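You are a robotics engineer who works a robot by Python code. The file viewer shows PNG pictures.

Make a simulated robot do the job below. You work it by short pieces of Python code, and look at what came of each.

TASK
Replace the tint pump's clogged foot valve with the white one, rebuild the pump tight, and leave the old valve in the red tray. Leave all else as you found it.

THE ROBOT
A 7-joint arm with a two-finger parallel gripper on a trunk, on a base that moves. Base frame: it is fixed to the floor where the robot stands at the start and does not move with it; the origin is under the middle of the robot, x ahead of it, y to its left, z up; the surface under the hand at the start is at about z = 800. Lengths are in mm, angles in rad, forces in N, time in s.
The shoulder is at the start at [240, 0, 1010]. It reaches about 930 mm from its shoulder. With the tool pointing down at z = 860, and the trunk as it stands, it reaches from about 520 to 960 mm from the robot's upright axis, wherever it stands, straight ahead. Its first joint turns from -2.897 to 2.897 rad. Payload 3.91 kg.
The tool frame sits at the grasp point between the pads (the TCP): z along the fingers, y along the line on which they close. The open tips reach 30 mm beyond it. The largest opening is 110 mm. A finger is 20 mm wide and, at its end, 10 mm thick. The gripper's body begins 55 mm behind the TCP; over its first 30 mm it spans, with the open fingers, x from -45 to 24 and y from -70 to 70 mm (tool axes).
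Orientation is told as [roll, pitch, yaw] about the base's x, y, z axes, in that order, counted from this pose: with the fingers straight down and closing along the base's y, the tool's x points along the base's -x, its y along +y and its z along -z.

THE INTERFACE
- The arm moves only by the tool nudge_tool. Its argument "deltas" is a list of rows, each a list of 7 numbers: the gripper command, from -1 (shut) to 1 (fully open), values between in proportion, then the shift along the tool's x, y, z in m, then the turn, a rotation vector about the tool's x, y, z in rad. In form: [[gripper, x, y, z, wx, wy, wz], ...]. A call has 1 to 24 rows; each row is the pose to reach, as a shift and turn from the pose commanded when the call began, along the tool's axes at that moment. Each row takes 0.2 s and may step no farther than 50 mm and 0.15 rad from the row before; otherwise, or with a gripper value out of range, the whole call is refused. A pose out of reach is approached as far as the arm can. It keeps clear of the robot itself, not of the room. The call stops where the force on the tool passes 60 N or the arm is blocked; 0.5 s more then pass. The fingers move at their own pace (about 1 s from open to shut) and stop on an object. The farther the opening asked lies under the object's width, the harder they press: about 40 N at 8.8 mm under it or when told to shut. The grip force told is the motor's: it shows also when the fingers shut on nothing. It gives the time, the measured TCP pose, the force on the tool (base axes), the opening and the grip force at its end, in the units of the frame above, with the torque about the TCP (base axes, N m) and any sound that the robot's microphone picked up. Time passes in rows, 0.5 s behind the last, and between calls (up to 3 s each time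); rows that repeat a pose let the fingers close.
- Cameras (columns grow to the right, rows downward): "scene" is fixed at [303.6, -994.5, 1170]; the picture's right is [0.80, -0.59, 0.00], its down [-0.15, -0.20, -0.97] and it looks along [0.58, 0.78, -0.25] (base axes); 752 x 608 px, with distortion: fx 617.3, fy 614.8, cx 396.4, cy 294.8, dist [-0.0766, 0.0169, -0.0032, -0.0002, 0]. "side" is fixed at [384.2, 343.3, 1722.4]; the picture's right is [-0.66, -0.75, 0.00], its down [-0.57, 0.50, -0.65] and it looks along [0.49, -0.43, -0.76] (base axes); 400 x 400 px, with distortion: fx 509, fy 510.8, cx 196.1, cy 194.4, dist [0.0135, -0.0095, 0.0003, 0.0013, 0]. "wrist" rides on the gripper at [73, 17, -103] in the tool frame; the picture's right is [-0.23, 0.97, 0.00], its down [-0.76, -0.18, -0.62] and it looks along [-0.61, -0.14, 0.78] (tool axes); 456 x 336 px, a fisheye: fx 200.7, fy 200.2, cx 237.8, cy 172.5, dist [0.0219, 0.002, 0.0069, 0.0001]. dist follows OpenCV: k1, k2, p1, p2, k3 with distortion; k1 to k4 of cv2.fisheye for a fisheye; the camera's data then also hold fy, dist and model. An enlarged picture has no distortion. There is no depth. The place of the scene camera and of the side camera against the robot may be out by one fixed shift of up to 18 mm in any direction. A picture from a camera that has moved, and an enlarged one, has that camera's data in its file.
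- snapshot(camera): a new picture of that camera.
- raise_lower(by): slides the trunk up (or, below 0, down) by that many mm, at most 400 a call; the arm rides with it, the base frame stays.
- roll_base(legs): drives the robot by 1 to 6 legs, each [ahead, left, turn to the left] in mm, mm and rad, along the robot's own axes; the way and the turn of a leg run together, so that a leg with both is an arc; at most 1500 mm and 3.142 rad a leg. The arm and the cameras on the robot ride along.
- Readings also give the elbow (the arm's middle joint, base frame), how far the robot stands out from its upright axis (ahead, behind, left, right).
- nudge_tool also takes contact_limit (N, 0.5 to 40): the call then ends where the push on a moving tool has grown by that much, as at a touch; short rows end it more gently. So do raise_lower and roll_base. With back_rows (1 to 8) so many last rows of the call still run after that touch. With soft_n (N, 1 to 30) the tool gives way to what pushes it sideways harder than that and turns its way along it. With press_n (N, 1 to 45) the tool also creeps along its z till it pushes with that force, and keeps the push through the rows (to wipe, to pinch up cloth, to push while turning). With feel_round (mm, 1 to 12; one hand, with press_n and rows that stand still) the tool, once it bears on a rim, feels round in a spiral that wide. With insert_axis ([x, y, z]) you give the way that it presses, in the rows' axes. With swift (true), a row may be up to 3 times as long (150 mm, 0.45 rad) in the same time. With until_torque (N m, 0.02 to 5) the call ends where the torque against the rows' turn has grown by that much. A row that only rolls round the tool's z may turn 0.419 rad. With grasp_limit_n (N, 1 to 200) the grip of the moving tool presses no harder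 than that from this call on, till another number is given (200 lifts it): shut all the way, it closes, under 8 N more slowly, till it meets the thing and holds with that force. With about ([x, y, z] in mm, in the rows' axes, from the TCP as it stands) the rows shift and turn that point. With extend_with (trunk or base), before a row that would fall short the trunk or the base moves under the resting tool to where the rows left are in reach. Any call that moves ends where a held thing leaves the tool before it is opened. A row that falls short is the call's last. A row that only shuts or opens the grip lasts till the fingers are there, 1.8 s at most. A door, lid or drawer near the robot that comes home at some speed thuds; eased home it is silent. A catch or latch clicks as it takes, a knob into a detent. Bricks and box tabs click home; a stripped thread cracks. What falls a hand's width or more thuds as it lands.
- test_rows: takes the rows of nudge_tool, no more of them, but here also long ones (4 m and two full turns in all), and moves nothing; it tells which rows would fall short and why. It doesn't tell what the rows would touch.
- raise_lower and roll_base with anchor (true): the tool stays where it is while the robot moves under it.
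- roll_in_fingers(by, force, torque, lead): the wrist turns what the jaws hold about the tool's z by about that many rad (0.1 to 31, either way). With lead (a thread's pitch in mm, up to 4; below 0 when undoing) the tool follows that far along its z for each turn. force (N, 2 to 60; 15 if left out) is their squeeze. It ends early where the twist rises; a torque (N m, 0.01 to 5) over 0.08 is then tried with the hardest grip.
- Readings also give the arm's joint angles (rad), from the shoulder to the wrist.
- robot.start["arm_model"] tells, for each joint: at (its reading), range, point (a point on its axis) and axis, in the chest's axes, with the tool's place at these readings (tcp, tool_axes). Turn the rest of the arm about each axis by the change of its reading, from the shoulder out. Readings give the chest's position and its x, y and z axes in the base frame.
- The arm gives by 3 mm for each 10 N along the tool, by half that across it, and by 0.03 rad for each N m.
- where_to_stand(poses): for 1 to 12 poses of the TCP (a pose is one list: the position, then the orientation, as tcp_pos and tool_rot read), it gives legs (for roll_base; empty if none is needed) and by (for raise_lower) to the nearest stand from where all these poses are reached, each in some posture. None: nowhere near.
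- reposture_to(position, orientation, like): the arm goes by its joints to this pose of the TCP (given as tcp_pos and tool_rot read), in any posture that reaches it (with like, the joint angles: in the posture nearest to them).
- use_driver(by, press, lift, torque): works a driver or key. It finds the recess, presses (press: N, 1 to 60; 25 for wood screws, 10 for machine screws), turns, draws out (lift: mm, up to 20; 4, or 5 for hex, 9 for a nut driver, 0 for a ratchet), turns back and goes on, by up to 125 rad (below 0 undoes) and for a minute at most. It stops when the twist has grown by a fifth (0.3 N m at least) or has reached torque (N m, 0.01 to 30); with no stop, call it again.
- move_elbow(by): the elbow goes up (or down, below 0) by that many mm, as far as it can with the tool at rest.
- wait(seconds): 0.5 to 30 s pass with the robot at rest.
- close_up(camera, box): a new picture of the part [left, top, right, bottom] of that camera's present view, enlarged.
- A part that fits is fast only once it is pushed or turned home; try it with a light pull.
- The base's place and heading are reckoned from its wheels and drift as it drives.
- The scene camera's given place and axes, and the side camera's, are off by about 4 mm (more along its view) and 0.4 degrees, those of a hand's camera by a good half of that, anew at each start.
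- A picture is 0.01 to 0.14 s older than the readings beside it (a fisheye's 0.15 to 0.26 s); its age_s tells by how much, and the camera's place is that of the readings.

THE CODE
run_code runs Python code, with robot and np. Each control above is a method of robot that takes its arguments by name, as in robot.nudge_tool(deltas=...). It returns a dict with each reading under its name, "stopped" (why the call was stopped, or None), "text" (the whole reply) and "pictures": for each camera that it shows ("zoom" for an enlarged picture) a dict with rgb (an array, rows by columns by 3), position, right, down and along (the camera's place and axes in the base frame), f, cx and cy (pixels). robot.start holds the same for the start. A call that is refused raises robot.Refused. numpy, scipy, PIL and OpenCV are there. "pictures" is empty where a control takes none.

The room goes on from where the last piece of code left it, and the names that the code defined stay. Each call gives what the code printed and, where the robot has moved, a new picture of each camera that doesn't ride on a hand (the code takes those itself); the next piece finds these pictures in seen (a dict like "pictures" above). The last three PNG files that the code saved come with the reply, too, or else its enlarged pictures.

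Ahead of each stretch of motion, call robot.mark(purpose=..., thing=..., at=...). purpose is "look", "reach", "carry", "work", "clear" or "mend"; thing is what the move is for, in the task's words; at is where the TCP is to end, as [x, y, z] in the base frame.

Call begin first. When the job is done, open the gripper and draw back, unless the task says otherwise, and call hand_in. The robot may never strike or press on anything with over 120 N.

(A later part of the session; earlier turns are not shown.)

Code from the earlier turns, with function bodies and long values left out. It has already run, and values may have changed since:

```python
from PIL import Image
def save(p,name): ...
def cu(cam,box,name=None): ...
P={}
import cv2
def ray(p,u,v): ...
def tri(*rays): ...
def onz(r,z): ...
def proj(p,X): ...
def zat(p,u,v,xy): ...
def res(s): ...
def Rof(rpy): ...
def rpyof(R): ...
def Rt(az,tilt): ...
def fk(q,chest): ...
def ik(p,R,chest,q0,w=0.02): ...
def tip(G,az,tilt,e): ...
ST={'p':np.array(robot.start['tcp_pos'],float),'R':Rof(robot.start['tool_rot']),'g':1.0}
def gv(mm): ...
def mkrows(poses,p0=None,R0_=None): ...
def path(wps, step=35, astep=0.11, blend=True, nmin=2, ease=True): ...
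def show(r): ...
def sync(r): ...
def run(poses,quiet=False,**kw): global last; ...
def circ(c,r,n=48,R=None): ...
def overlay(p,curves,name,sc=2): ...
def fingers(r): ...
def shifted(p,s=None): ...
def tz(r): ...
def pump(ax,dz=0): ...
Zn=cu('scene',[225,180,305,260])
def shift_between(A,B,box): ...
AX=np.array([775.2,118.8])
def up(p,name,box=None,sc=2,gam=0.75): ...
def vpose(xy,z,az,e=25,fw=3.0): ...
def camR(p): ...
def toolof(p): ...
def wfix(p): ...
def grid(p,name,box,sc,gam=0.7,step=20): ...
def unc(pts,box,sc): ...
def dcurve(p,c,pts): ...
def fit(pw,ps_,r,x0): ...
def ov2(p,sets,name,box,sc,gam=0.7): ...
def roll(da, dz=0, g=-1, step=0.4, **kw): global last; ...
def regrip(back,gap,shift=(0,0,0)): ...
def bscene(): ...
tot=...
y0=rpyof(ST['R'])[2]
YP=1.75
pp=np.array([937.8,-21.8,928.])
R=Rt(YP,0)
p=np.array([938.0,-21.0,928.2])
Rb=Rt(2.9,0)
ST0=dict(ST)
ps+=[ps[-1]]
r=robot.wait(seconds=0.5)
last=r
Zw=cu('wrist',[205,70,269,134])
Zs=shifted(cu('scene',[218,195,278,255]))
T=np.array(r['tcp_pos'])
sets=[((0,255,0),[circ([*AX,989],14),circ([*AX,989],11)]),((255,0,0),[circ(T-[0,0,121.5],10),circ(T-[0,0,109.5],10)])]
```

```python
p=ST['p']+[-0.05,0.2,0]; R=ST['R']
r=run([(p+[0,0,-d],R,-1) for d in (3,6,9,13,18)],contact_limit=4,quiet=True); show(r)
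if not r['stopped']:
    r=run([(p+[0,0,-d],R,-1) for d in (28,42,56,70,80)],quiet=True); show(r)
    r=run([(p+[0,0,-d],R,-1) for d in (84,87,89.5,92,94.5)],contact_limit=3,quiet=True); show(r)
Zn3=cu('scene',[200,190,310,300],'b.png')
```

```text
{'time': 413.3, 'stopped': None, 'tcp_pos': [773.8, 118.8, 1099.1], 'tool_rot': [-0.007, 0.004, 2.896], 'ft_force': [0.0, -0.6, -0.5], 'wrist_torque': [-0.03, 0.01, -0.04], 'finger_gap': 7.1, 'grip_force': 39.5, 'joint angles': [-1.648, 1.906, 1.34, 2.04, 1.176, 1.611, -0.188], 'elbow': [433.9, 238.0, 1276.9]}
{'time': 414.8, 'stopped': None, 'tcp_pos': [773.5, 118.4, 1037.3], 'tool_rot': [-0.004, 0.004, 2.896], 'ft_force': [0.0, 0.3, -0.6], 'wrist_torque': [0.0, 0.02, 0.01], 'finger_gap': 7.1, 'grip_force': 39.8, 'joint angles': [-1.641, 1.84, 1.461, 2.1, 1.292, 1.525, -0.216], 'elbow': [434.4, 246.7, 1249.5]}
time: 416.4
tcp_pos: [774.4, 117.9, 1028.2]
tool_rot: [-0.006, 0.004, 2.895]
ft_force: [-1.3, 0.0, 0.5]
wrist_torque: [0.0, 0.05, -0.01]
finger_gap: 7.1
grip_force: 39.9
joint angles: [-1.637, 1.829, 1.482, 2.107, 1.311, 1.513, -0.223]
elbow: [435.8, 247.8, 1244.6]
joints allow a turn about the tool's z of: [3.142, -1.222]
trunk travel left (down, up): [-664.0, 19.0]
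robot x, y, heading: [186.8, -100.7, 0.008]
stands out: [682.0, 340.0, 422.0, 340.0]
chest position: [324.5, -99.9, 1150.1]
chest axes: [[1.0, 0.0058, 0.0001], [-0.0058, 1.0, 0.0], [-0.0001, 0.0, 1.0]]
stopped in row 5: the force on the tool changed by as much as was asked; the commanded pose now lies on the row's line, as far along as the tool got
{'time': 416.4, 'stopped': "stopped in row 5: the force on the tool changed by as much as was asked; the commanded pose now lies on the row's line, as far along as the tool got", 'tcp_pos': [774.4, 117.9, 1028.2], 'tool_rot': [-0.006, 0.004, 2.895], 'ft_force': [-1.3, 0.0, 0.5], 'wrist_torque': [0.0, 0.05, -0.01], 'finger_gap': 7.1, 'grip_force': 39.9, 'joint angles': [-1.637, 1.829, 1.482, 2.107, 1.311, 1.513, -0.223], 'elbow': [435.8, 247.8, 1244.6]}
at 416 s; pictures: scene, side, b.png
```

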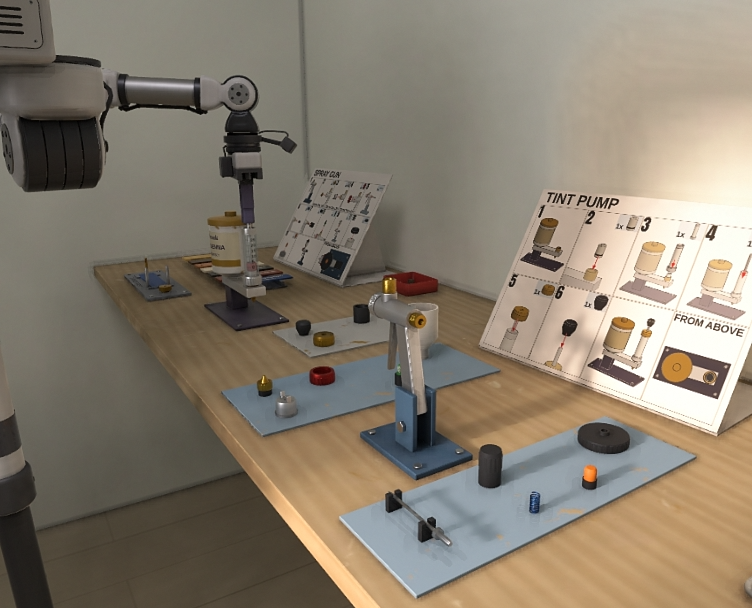

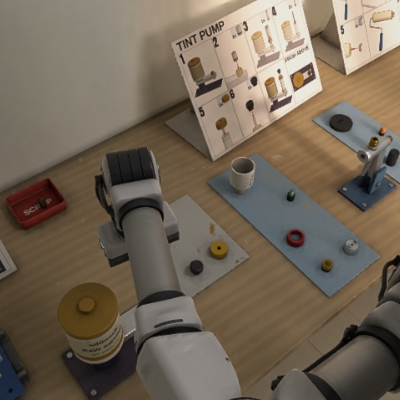

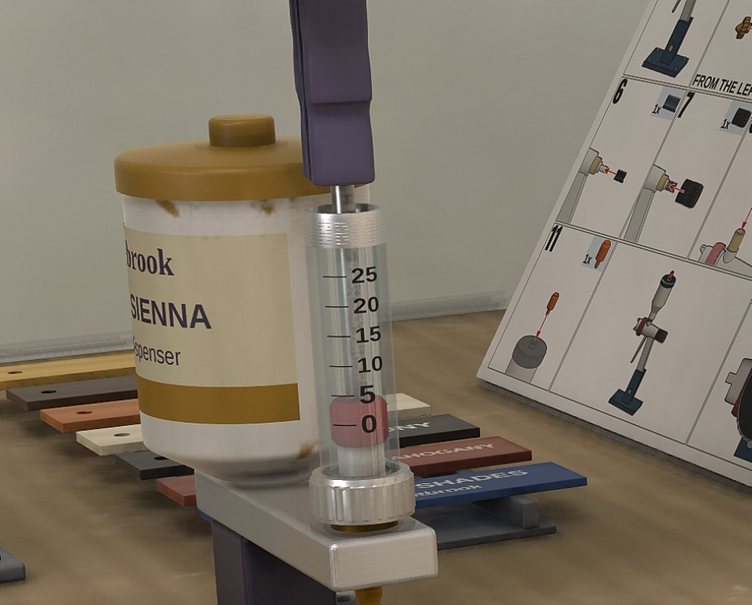

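```python
robot.mark(purpose='clear',thing='piston',at=[775,118,1070])
r=run([(ST['p'],ST['R'],gv(24))],quiet=True)
robot.mark(purpose='reach',thing='pump cap',at=[812,-93,836])
pc=np.array([811.7,-92.9,836.4]); Rc=Rt(2.8,0)
ps=path([(ST['p']+[0.5,-1,38],Rt(2.9,0),gv(30)),([785,55,1060],Rt(2.87,0),gv(42)),([806,-65,945],Rc,gv(52)),(pc+[0,0,35],Rc,gv(52)),(pc+[0,0,9],Rc,gv(50))],step=34); ps+=[ps[-1]]
r=run(ps,quiet=True); show(r)
Zw=cu('wrist',[185,85,295,195])
overlay(Zw,[circ([*pc[:2],804],18.4),circ([*pc[:2],819.5],17),circ([*pc[:2],819.5],4.3)]+fingers(last),'a.png')
Zs=cu('scene',[285,300,355,365],'b.png')
```

```text
{'time': 419.9, 'stopped': None, 'tcp_pos': [811.4, -92.9, 844.5], 'tool_rot': [0.0, 0.001, 2.799], 'ft_force': [0.5, 0.5, 0.9], 'wrist_torque': [0.01, 0.01, 0.0], 'finger_gap': 49.5, 'grip_force': 0.2, 'joint angles': [-1.047, 1.682, 1.922, 2.176, 1.681, 1.218, -0.782], 'elbow': [632.5, 194.8, 1178.0]}
at 420 s; pictures: scene, side, a.png, b.png
```

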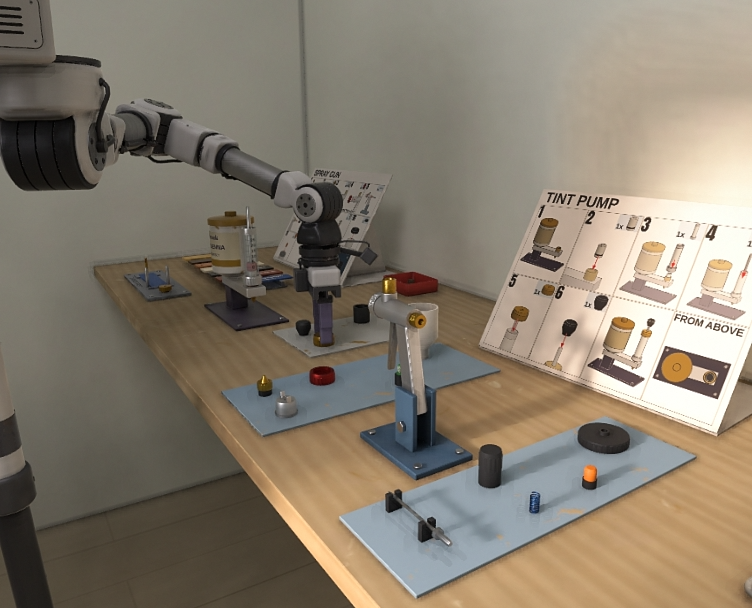

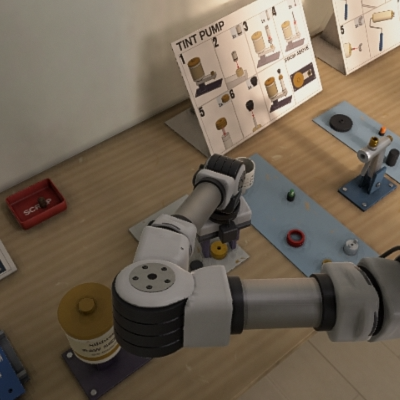

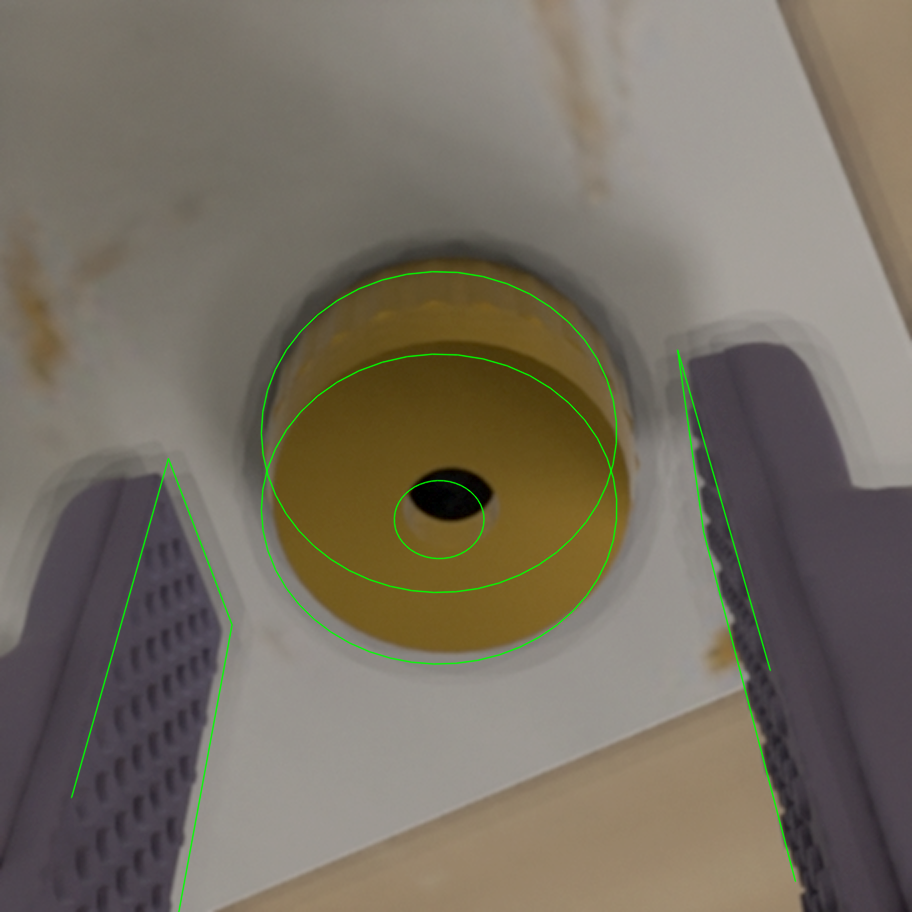

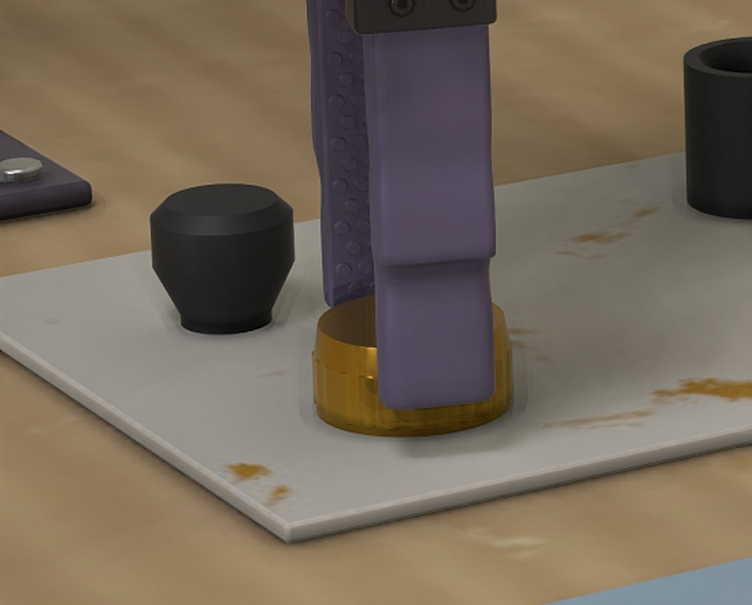

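```python
p=ST['p']+[0.95,-1.2,-8.7]; R=ST['R']
r=run([(p+[0,0,3],R,gv(46)),(p,R,gv(43))],quiet=True)
r=run([(p,R,-1)],quiet=True); show(r)
robot.mark(purpose='carry',thing='pump cap, over the rod onto the barrel',at=[775,119,1015])
ps=path([(p+[0,2,35],R,-1),([803,-40,985],R,-1),([783,70,1078],Rb,-1),([776,112,1078],Rb,-1),([*AX,1064],Rb,-1)],step=34); ps+=[ps[-1]]
r=run(ps,quiet=True); r=robot.wait(seconds=0.5); last=r; show(r)
Zw=cu('wrist',[195,85,285,175]); Zs=shifted(cu('scene',[218,185,278,245]))
T=np.array(r['tcp_pos'])
sets=[((0,255,0),[circ([*AX,989],14),circ([*AX,1027.5],3.5)]),((255,0,0),[circ(T-[0,0,32],18.4),circ(T-[0,0,16.5],4.3)])]
ov2(Zw,sets,'a.png',(0,0,456,456),2)
ov2(Zs,sets,'b.png',(220,100,520,500),2)
```

```text
{'time': 421.9, 'stopped': None, 'tcp_pos': [811.9, -93.7, 835.7], 'tool_rot': [0.0, 0.001, 2.799], 'ft_force': [-0.4, 0.3, 0.2], 'wrist_torque': [0.03, -0.01, -0.01], 'finger_gap': 36.2, 'grip_force': 40.4, 'joint angles': [-1.037, 1.67, 1.937, 2.164, 1.696, 1.211, -0.784], 'elbow': [634.3, 195.5, 1174.3]}
{'time': 425.6, 'stopped': None, 'tcp_pos': [773.7, 120.2, 1062.3], 'tool_rot': [0.001, 0.002, 2.906], 'ft_force': [0.0, 0.4, -0.1], 'wrist_torque': [-0.01, 0.02, -0.02], 'finger_gap': 36.2, 'grip_force': 39.5, 'joint angles': [-1.644, 1.873, 1.414, 2.07, 1.232, 1.559, -0.208], 'elbow': [434.3, 243.4, 1259.3]}
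at 426 s; pictures: scene, side, a.png, b.png
```

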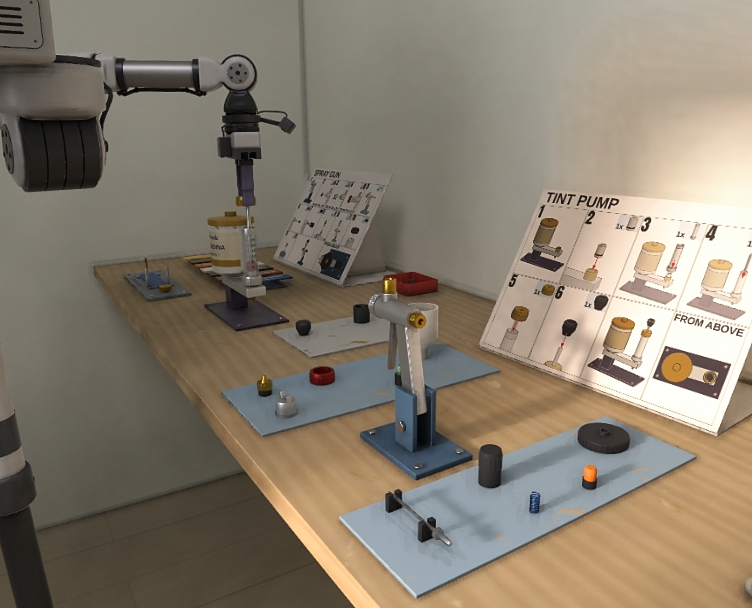

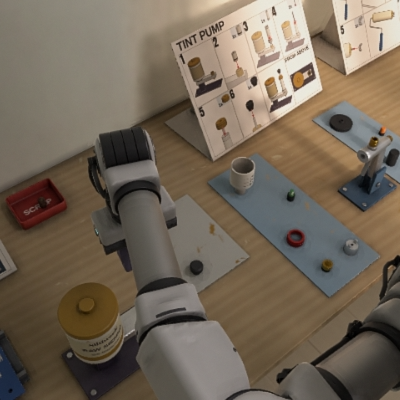

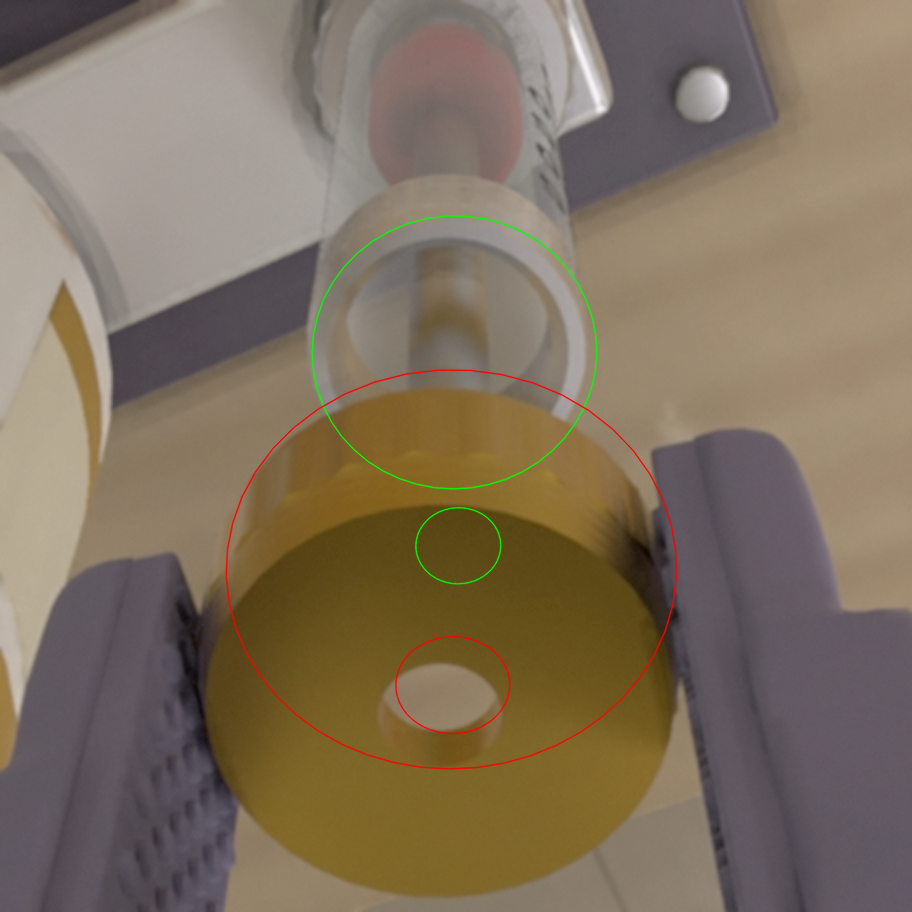

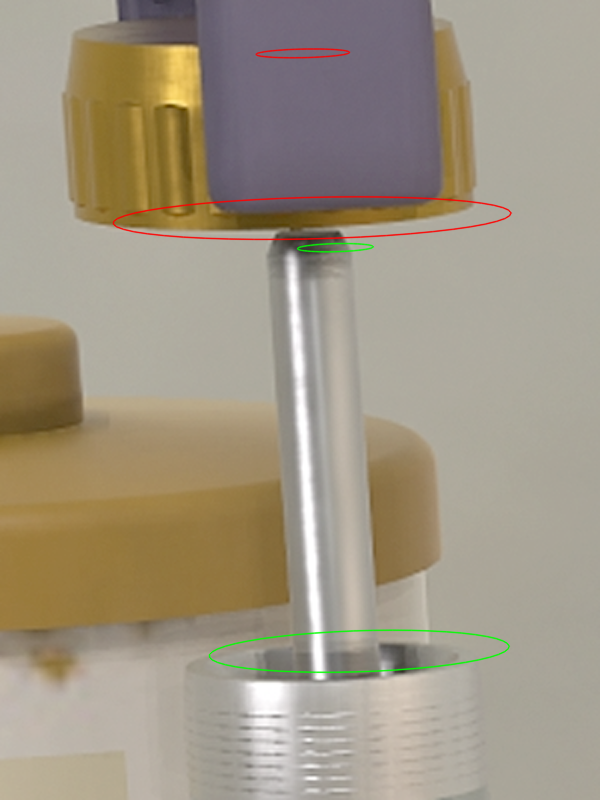

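```python
p=ST['p']+[2.5,-2.25,0]; R=ST['R']
r=run([(p+[0,0,-d],R,-1) for d in (1,5,9,12,14.5,17,20,24,29,34,38,41,44,46.5,48.5,50.5,52.5)],contact_limit=4,quiet=True); show(r)
Zn2=cu('scene',[225,180,305,260],'a.png')
Zw=cu('wrist',[195,95,285,185],'b.png')
```

```text
time: 429.1
tcp_pos: [776.8, 116.7, 1020.8]
tool_rot: [-0.001, 0.002, 2.906]
ft_force: [0.2, -0.1, 0.3]
wrist_torque: [-0.01, 0.03, 0.0]
finger_gap: 36.2
grip_force: 39.6
joint angles: [-1.623, 1.827, 1.504, 2.1, 1.314, 1.497, -0.236]
elbow: [442.4, 248.8, 1241.1]
joints allow a turn about the tool's z of: [3.142, -1.222]
trunk travel left (down, up): [-664.0, 19.0]
robot x, y, heading: [186.8, -100.7, 0.008]
stands out: [686.0, 340.0, 422.0, 340.0]
chest position: [324.5, -99.9, 1150.0]
chest axes: [[1.0, 0.0058, 0.0001], [-0.0058, 1.0, 0.0], [-0.0001, 0.0, 1.0]]
stopped in row 15: the force on the tool changed by as much as was asked; the commanded pose now lies on the row's line, as far along as the tool got
{'time': 429.1, 'stopped': "stopped in row 15: the force on the tool changed by as much as was asked; the commanded pose now lies on the row's line, as far along as the tool got", 'tcp_pos': [776.8, 116.7, 1020.8], 'tool_rot': [-0.001, 0.002, 2.906], 'ft_force': [0.2, -0.1, 0.3], 'wrist_torque': [-0.01, 0.03, 0.0], 'finger_gap': 36.2, 'grip_force': 39.6, 'joint angles': [-1.623, 1.827, 1.504, 2.1, 1.314, 1.497, -0.236], 'elbow': [442.4, 248.8, 1241.1]}
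at 429 s; pictures: scene, side, a.png, b.png
```

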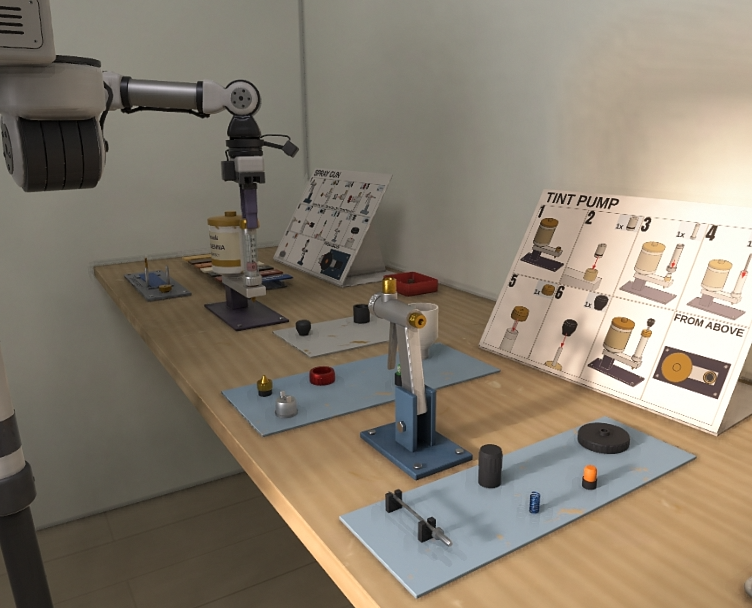

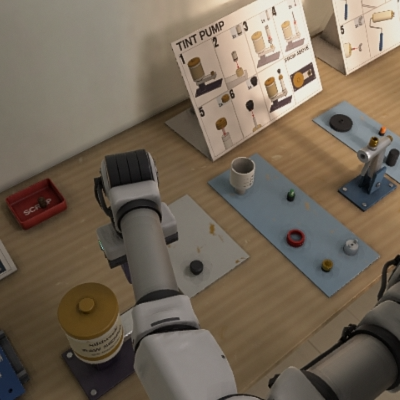

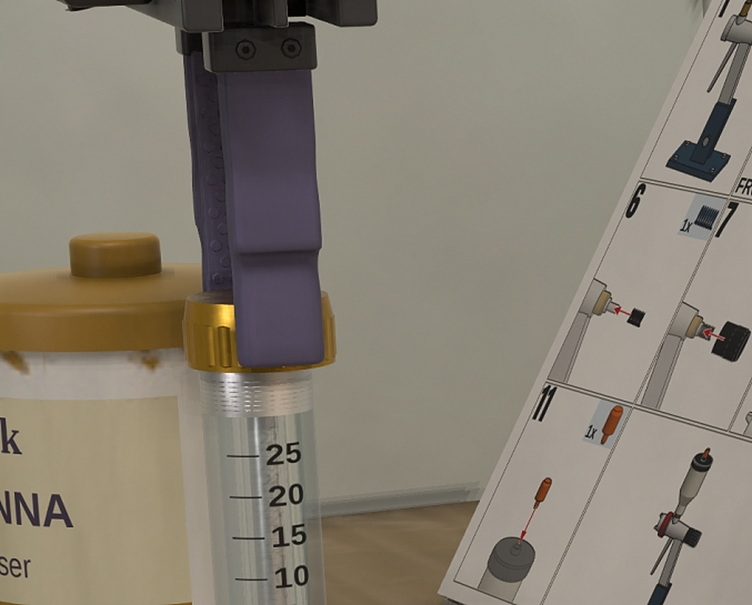

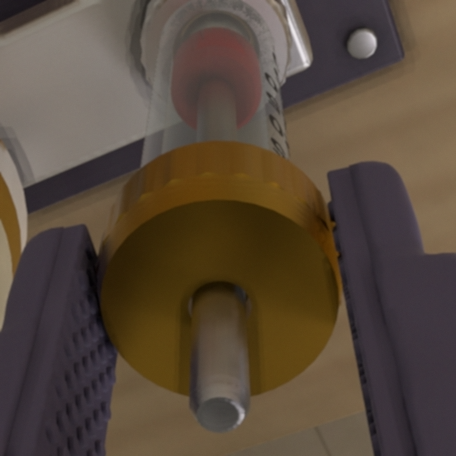

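```python
p=ST['p']+[-1.4,1.3,0]; R=ST['R']
r=run([(p+[0,0,-d],R,-1) for d in (-0.5,0.5,2,3.5,5,6.5,8,9.5)],contact_limit=5,quiet=True); show(r)
Zn2=cu('scene',[225,180,305,260],'a.png')
```

```text
time: 431.3
tcp_pos: [775.2, 118.9, 1013.4]
tool_rot: [0.001, 0.004, 2.904]
ft_force: [-0.6, -0.1, 0.1]
wrist_torque: [0.03, -0.01, -0.05]
finger_gap: 36.2
grip_force: 40.2
joint angles: [-1.628, 1.822, 1.515, 2.105, 1.325, 1.491, -0.232]
elbow: [437.1, 249.3, 1237.3]
joints allow a turn about the tool's z of: [3.142, -1.396]
trunk travel left (down, up): [-664.0, 19.0]
robot x, y, heading: [186.8, -100.7, 0.008]
stands out: [685.0, 340.0, 422.0, 340.0]
chest position: [324.6, -99.9, 1150.0]
chest axes: [[1.0, 0.0058, 0.0], [-0.0058, 1.0, 0.0], [0.0, 0.0, 1.0]]
stopped in row 8: the force on the tool changed by as much as was asked; the commanded pose now lies on the row's line, as far along as the tool got
{'time': 431.3, 'stopped': "stopped in row 8: the force on the tool changed by as much as was asked; the commanded pose now lies on the row's line, as far along as the tool got", 'tcp_pos': [775.2, 118.9, 1013.4], 'tool_rot': [0.001, 0.004, 2.904], 'ft_force': [-0.6, -0.1, 0.1], 'wrist_torque': [0.03, -0.01, -0.05], 'finger_gap': 36.2, 'grip_force': 40.2, 'joint angles': [-1.628, 1.822, 1.515, 2.105, 1.325, 1.491, -0.232], 'elbow': [437.1, 249.3, 1237.3]}
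at 431 s; pictures: scene, side, a.png
```

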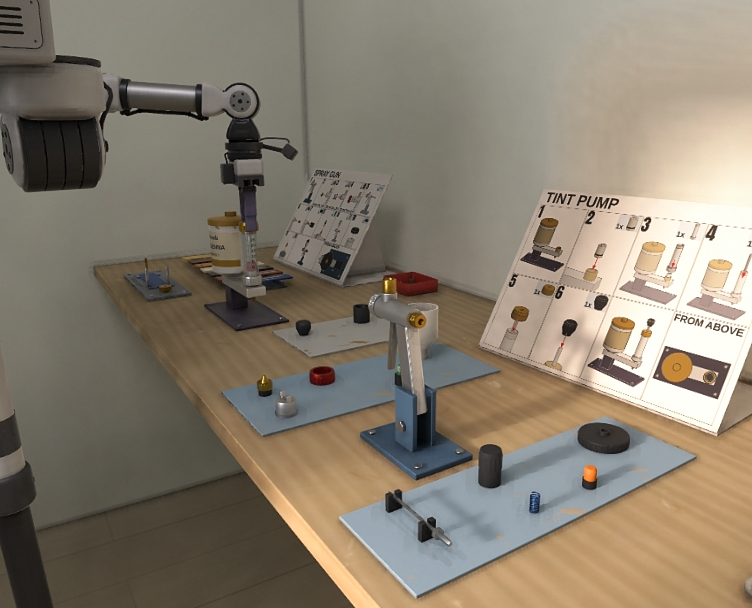

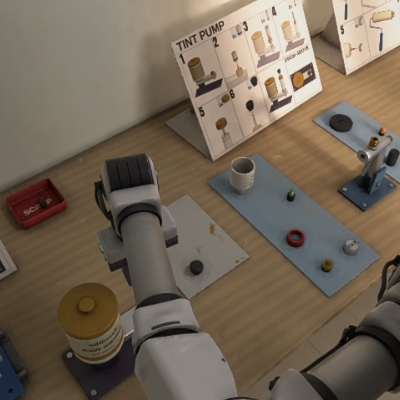

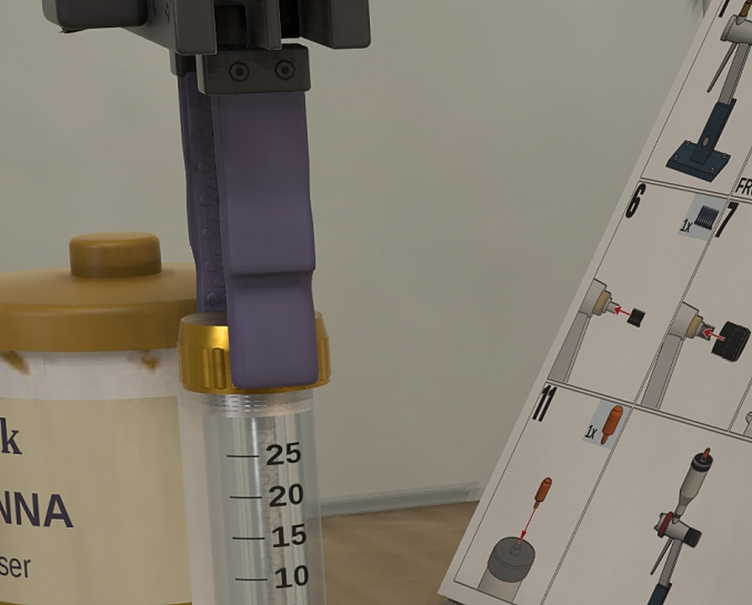

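```python
robot.mark(purpose='work',thing='pump cap: screw on',at=[775,119,1007])
def cscene(): return np.asarray(cu('scene',[225,180,305,260])['rgb'])[250:500,150:370]
ims=[]
r=run([(ST['p']+[0,0,-1.2],ST['R'],-1)],quiet=True)
r=roll(2.8,dz=0.6,step=0.14,until_torque=0.2); show(r); ims.append(cscene())
if not r['stopped']:
    F=np.array(r['ft_force'])
    r=run([(ST['p']+[0.05*F[0],0.05*F[1],-1.5],ST['R'],gv(47))],quiet=True)
    r=roll(-5.3,g=gv(47),step=0.41); r=run([(ST['p'],ST['R'],-1)],quiet=True); show(r)
    r=roll(5.55,step=0.4,until_torque=0.25); show(r); ims.append(cscene())
Image.fromarray(np.hstack(ims).astype(np.uint8)).resize((440*len(ims),500)).save('a.png')
```

```text
{'time': 436.0, 'stopped': None, 'tcp_pos': [774.4, 118.5, 1014.3], 'tool_rot': [0.001, 0.006, 0.11], 'ft_force': [-4.7, -2.3, 5.3], 'wrist_torque': [-0.22, 0.11, 0.04], 'finger_gap': 36.3, 'grip_force': 39.1, 'joint angles': [-1.607, 1.635, 1.414, 2.103, 1.429, 1.677, 2.532], 'elbow': [444.9, 261.4, 1177.9]}
{'time': 441.0, 'stopped': None, 'tcp_pos': [775.1, 118.2, 1010.7], 'tool_rot': [0.002, -0.003, -0.878], 'ft_force': [-0.2, -0.4, 0.2], 'wrist_torque': [-0.01, -0.03, 0.01], 'finger_gap': 36.5, 'grip_force': 40.0, 'joint angles': [-1.634, 1.944, 1.593, 2.11, 1.257, 1.361, -2.698], 'elbow': [435.7, 237.3, 1278.6]}
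{'time': 444.7, 'stopped': None, 'tcp_pos': [775.9, 118.6, 1010.2], 'tool_rot': [0.003, -0.002, -0.144], 'ft_force': [-1.8, 0.3, 0.6], 'wrist_torque': [-0.02, -0.02, -0.1], 'finger_gap': 36.5, 'grip_force': 39.4, 'joint angles': [-1.602, 1.553, 1.395, 2.115, 1.496, 1.73, 2.773], 'elbow': [447.3, 260.2, 1155.7]}
at 445 s; pictures: scene, side, a.png
```

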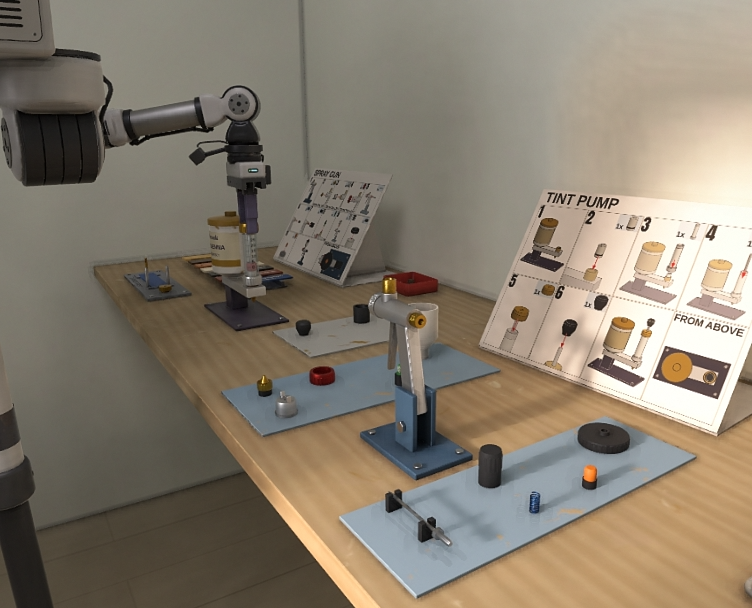

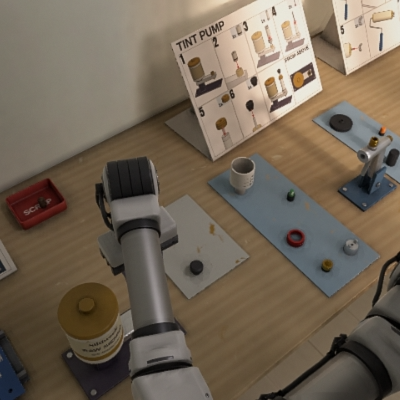

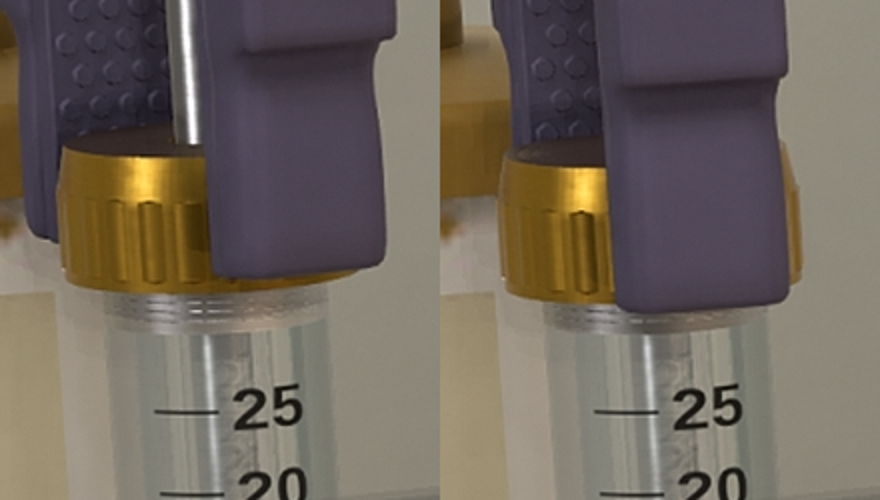

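```python
ims=[]
r=run([(ST['p']+[-0.15,0,-1.3],ST['R'],gv(47))],quiet=True)
r=roll(-5.55,g=gv(47),step=0.41); r=run([(ST['p'],ST['R'],-1)],quiet=True)
r=roll(5.55,step=0.4,until_torque=0.25); show(r); ims.append(cscene())
if not r['stopped']:
    r=run([(ST['p']+[0,0,-1.2],ST['R'],gv(47))],quiet=True)
    r=roll(-5.55,g=gv(47),step=0.41); r=run([(ST['p'],ST['R'],-1)],quiet=True)
    r=roll(3.6,step=0.4,until_torque=0.22); show(r)
    if not r['stopped']:
        r=roll(1.0,step=0.1,until_torque=0.22); show(r)
    tot=0
    for i in range(12):
        da=0.1 if r['wrist_torque'][2]<0.15 else 0.04
        r=roll(da,step=0.05); tot+=da
        print(round(tot,2),r['tool_rot'],r['wrist_torque'],r['ft_force'],r['joint angles'][6],'heard' in r['text'])
        if r['wrist_torque'][2]>0.5 or 'heard' in r['text'] or r['joint angles'][6]>2.85: break
    ims.append(cscene())
Image.fromarray(np.hstack(ims).astype(np.uint8)).resize((440*len(ims),500)).save('a.png')
```

```text
{'time': 454.1, 'stopped': None, 'tcp_pos': [775.1, 118.0, 1010.3], 'tool_rot': [0.0, -0.002, -0.145], 'ft_force': [-0.8, -0.6, 0.1], 'wrist_torque': [-0.01, 0.0, 0.04], 'finger_gap': 35.4, 'grip_force': 39.6, 'joint angles': [-1.604, 1.564, 1.4, 2.114, 1.489, 1.719, 2.777], 'elbow': [448.5, 261.3, 1155.0]}
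{'time': 461.9, 'stopped': None, 'tcp_pos': [774.2, 119.2, 1007.3], 'tool_rot': [-0.001, 0.001, 1.802], 'ft_force': [-1.8, 2.2, -2.6], 'wrist_torque': [0.08, 0.13, -0.02], 'finger_gap': 36.6, 'grip_force': 40.0, 'joint angles': [-1.611, 1.611, 1.436, 2.114, 1.464, 1.665, 0.834], 'elbow': [442.5, 262.7, 1175.9]}
{'time': 464.3, 'stopped': None, 'tcp_pos': [774.5, 119.0, 1007.0], 'tool_rot': [0.005, 0.002, 0.806], 'ft_force': [-2.3, 1.4, -3.9], 'wrist_torque': [0.0, -0.01, 0.12], 'finger_gap': 36.6, 'grip_force': 40.1, 'joint angles': [-1.606, 1.583, 1.421, 2.114, 1.484, 1.696, 1.826], 'elbow': [446.3, 262.3, 1166.0]}
0.1 [0.004, 0.002, 0.711] [0.0, -0.04, 0.09] [-3.4, 1.5, -2.8] 1.922 False
0.2 [0.003, 0.002, 0.615] [0.02, 0.0, 0.2] [-1.6, 3.0, -5.7] 2.018 False
0.24 [0.003, 0.004, 0.574] [-0.05, -0.05, 0.25] [-4.1, 1.3, -5.7] 2.058 False
0.28 [0.002, 0.003, 0.537] [-0.01, -0.03, 0.3] [-1.4, 0.2, -7.6] 2.096 False
0.32 [0.002, 0.004, 0.492] [-0.02, -0.03, 0.25] [-1.6, -0.9, -6.4] 2.14 False
0.36 [0.001, 0.004, 0.457] [0.01, -0.02, 0.28] [-1.7, -1.9, -6.5] 2.176 False
0.4 [0.003, 0.002, 0.412] [-0.04, 0.04, 0.29] [-0.6, 1.4, -3.3] 2.218 False
0.44 [0.001, 0.003, 0.38] [0.03, 0.04, 0.41] [-1.4, -0.4, -5.4] 2.251 False
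0.48 [-0.002, -0.001, 0.336] [0.01, -0.05, 0.32] [-0.9, -0.4, -6.0] 2.297 False
0.52 [0.0, 0.004, 0.293] [0.03, 0.02, 0.31] [-0.7, 0.0, -2.7] 2.34 False
0.56 [0.0, 0.006, 0.254] [0.06, 0.0, 0.21] [-1.3, 0.0, -5.2] 2.377 False
0.6 [0.001, 0.003, 0.209] [-0.01, -0.02, 0.18] [-0.1, 1.9, -2.5] 2.423 False
at 471 s; pictures: scene, side, a.png
```

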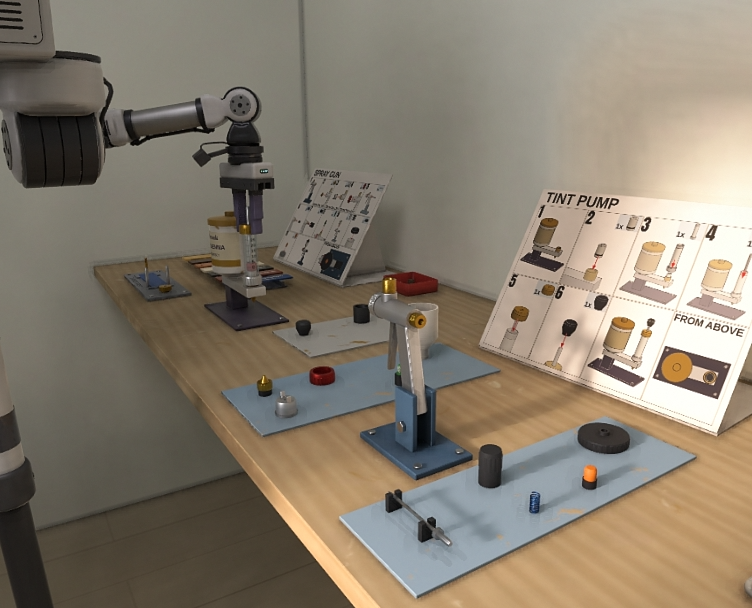

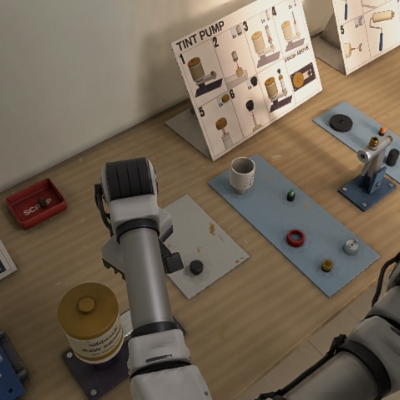

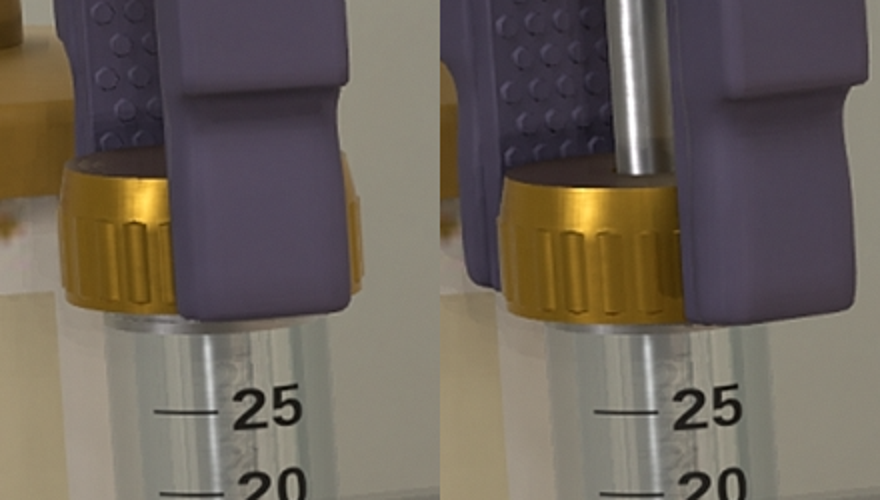

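```python
Znow=cu('scene',[225,180,305,260])
def prof(p,x0,x1,y0,y1):
    a=np.asarray(p['rgb']).astype(float)[y0:y1,x0:x1]; s=(a[...,0]-a[...,2]).mean(1); return s
for nm,z in (('start',P['s3']),('loosened',Zn),('now',Znow)):
    s=prof(z,225,250,400,422); hi,lo_=s[2:6].mean(),s[-4:].mean(); 
    print(nm, 400+((s-lo_)/(hi-lo_)).clip(0,1).sum())
im=np.hstack([np.asarray(z['rgb'])[310:480,160:350] for z in (P['s3'],Znow)]).astype(np.uint8)
Image.fromarray(cv2.resize(im,None,fx=3,fy=3,interpolation=cv2.INTER_CUBIC)).save('a.png')
Za=cu('wrist',[205,105,275,175],'b.png')
print(last['text'])
```

```text
start 412.02527267890395
loosened 411.33522028058087
now 412.0162361623616
time: 471.0
tcp_pos: [775.8, 118.8, 1007.9]
tool_rot: [0.001, 0.003, 0.209]
ft_force: [-0.1, 1.9, -2.5]
wrist_torque: [-0.01, -0.02, 0.18]
finger_gap: 36.5
grip_force: 39.4
joint angles: [-1.599, 1.564, 1.401, 2.11, 1.487, 1.724, 2.423]
elbow: [451.3, 258.9, 1156.4]
joints allow a turn about the tool's z of: [0.524, -5.411]
trunk travel left (down, up): [-671.0, 12.0]
robot x, y, heading: [186.8, -100.6, 0.008]
stands out: [641.0, 340.0, 425.0, 340.0]
chest position: [326.7, -99.9, 1152.7]
chest axes: [[1.0, 0.0059, -0.0003], [-0.0059, 1.0, -0.0002], [0.0003, 0.0002, 1.0]]
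at 471 s; pictures: a.png, b.png
```

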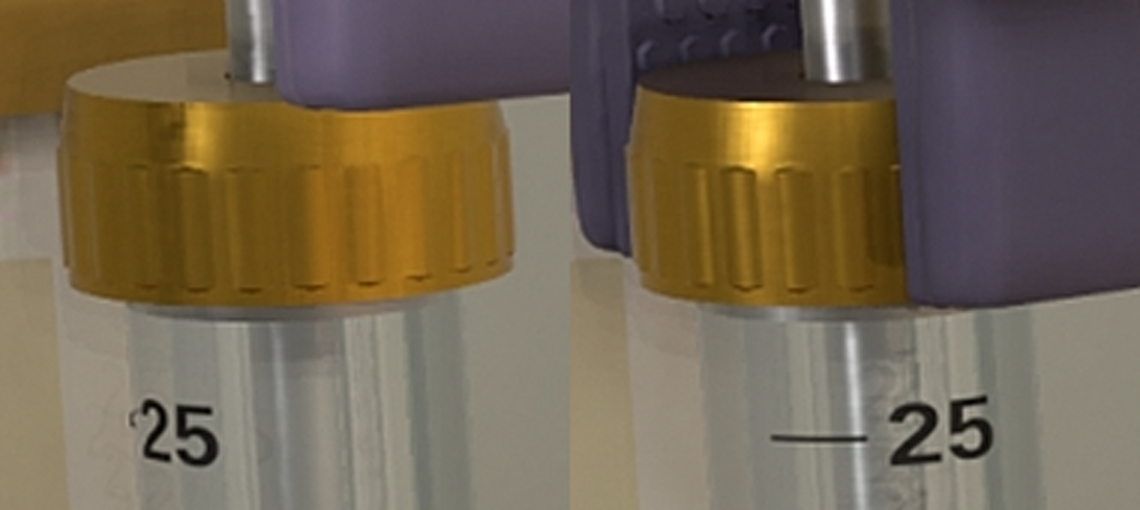

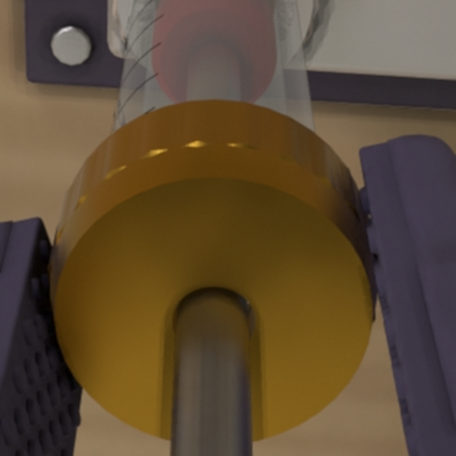

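```python
r=roll(0.08,dz=1.2,step=0.04); print(r['tool_rot'],r['wrist_torque'],r['ft_force'],r['finger_gap'],'heard' in r['text'])
r=robot.wait(seconds=0.5); print(r['wrist_torque'],r['mean force'])
Zn4=cu('scene',[225,180,305,260]); Zb=cu('wrist',[205,105,275,175])
im=np.vstack([np.asarray(z['rgb'])[335:425,160:350] for z in (Znow,Zn4)]).astype(np.uint8)
Image.fromarray(cv2.resize(im,None,fx=4,fy=4,interpolation=cv2.INTER_CUBIC)).save('a.png')
im=np.vstack([np.asarray(z['rgb'])[60:260,30:430] for z in (Za,Zb)]).astype(np.uint8)
Image.fromarray(cv2.resize(im,None,fx=2,fy=2,interpolation=cv2.INTER_CUBIC)).save('b.png')
```

```text
[0.0, 0.003, 0.124] [0.04, 0.01, 0.04] [-0.3, 1.1, -0.2] 35.8 False
[0.04, -0.02, 0.01] [-0.33, 1.19, -0.02]
at 472 s; pictures: scene, side, a.png, b.png
```

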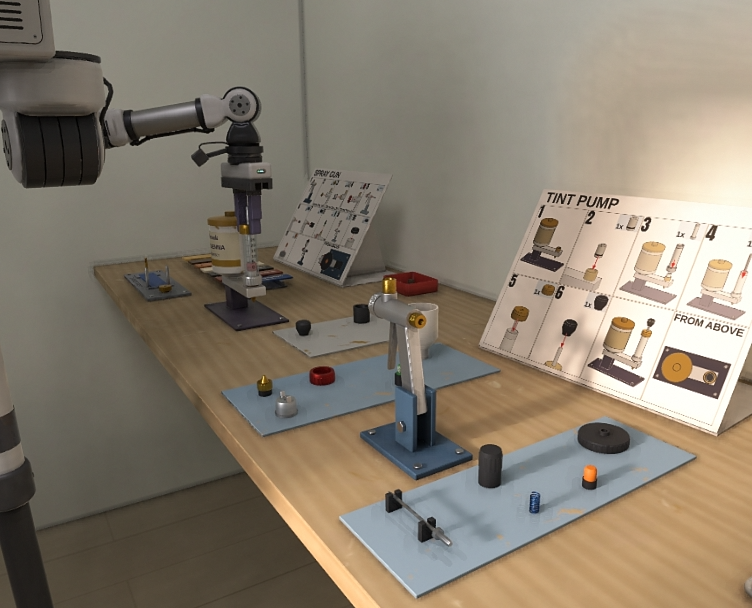

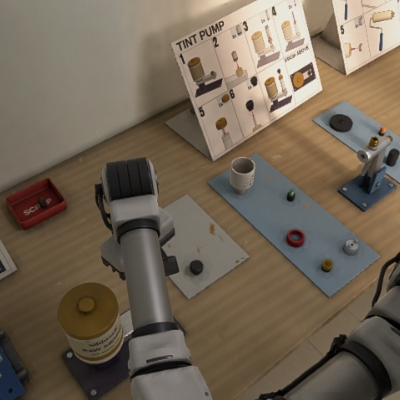

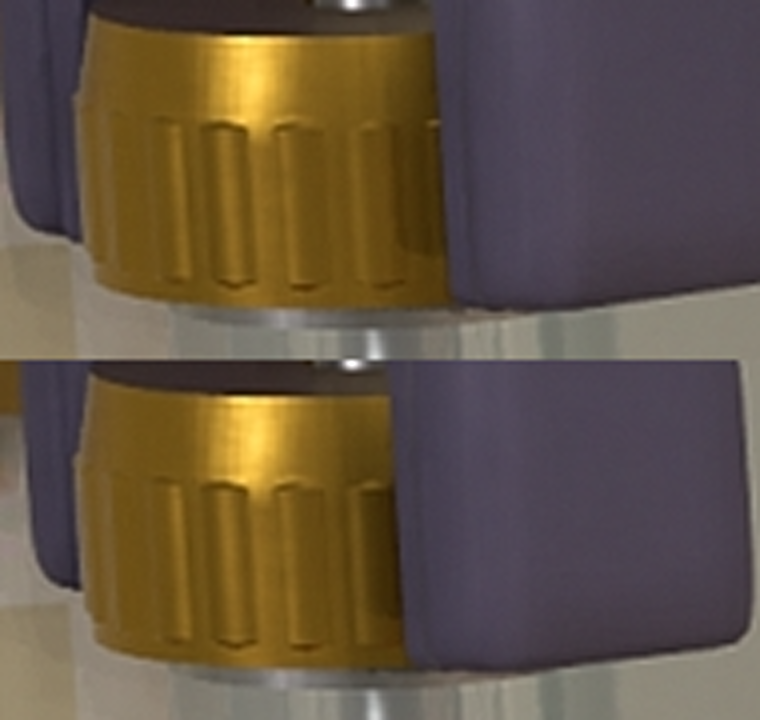

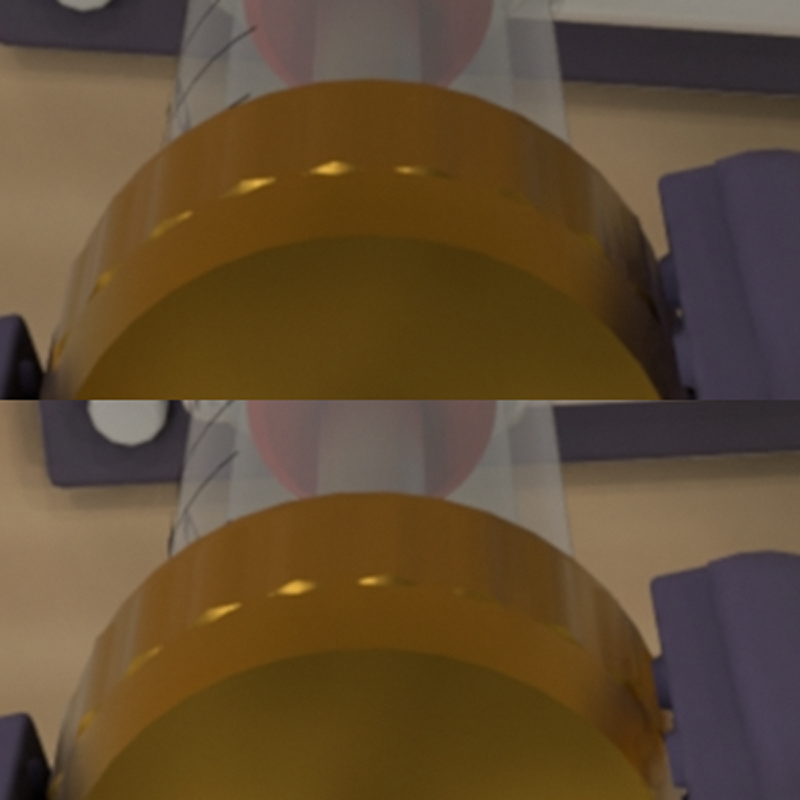

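```python
tot=0
for da in (0.08,0.05,0.05,0.05):
    r=roll(da,step=0.04); tot+=da
    print(round(tot,2),r['tool_rot'],r['wrist_torque'],r['ft_force'],r['finger_gap'],r['joint angles'][6],'heard' in r['text'])
    if r['wrist_torque'][2]>0.48 or 'heard' in r['text']: break
Zn5=cu('scene',[225,180,305,260])
im=np.vstack([np.asarray(z['rgb'])[335:425,160:350] for z in (Zn4,Zn5)]).astype(np.uint8)
Image.fromarray(cv2.resize(im,None,fx=4,fy=4,interpolation=cv2.INTER_CUBIC)).save('a.png')
```

```text
0.08 [-0.001, 0.004, 0.072] [-0.02, 0.02, 0.79] [0.5, -0.6, -0.6] 35.7 2.559 False
at 473 s; pictures: scene, side, a.png
```

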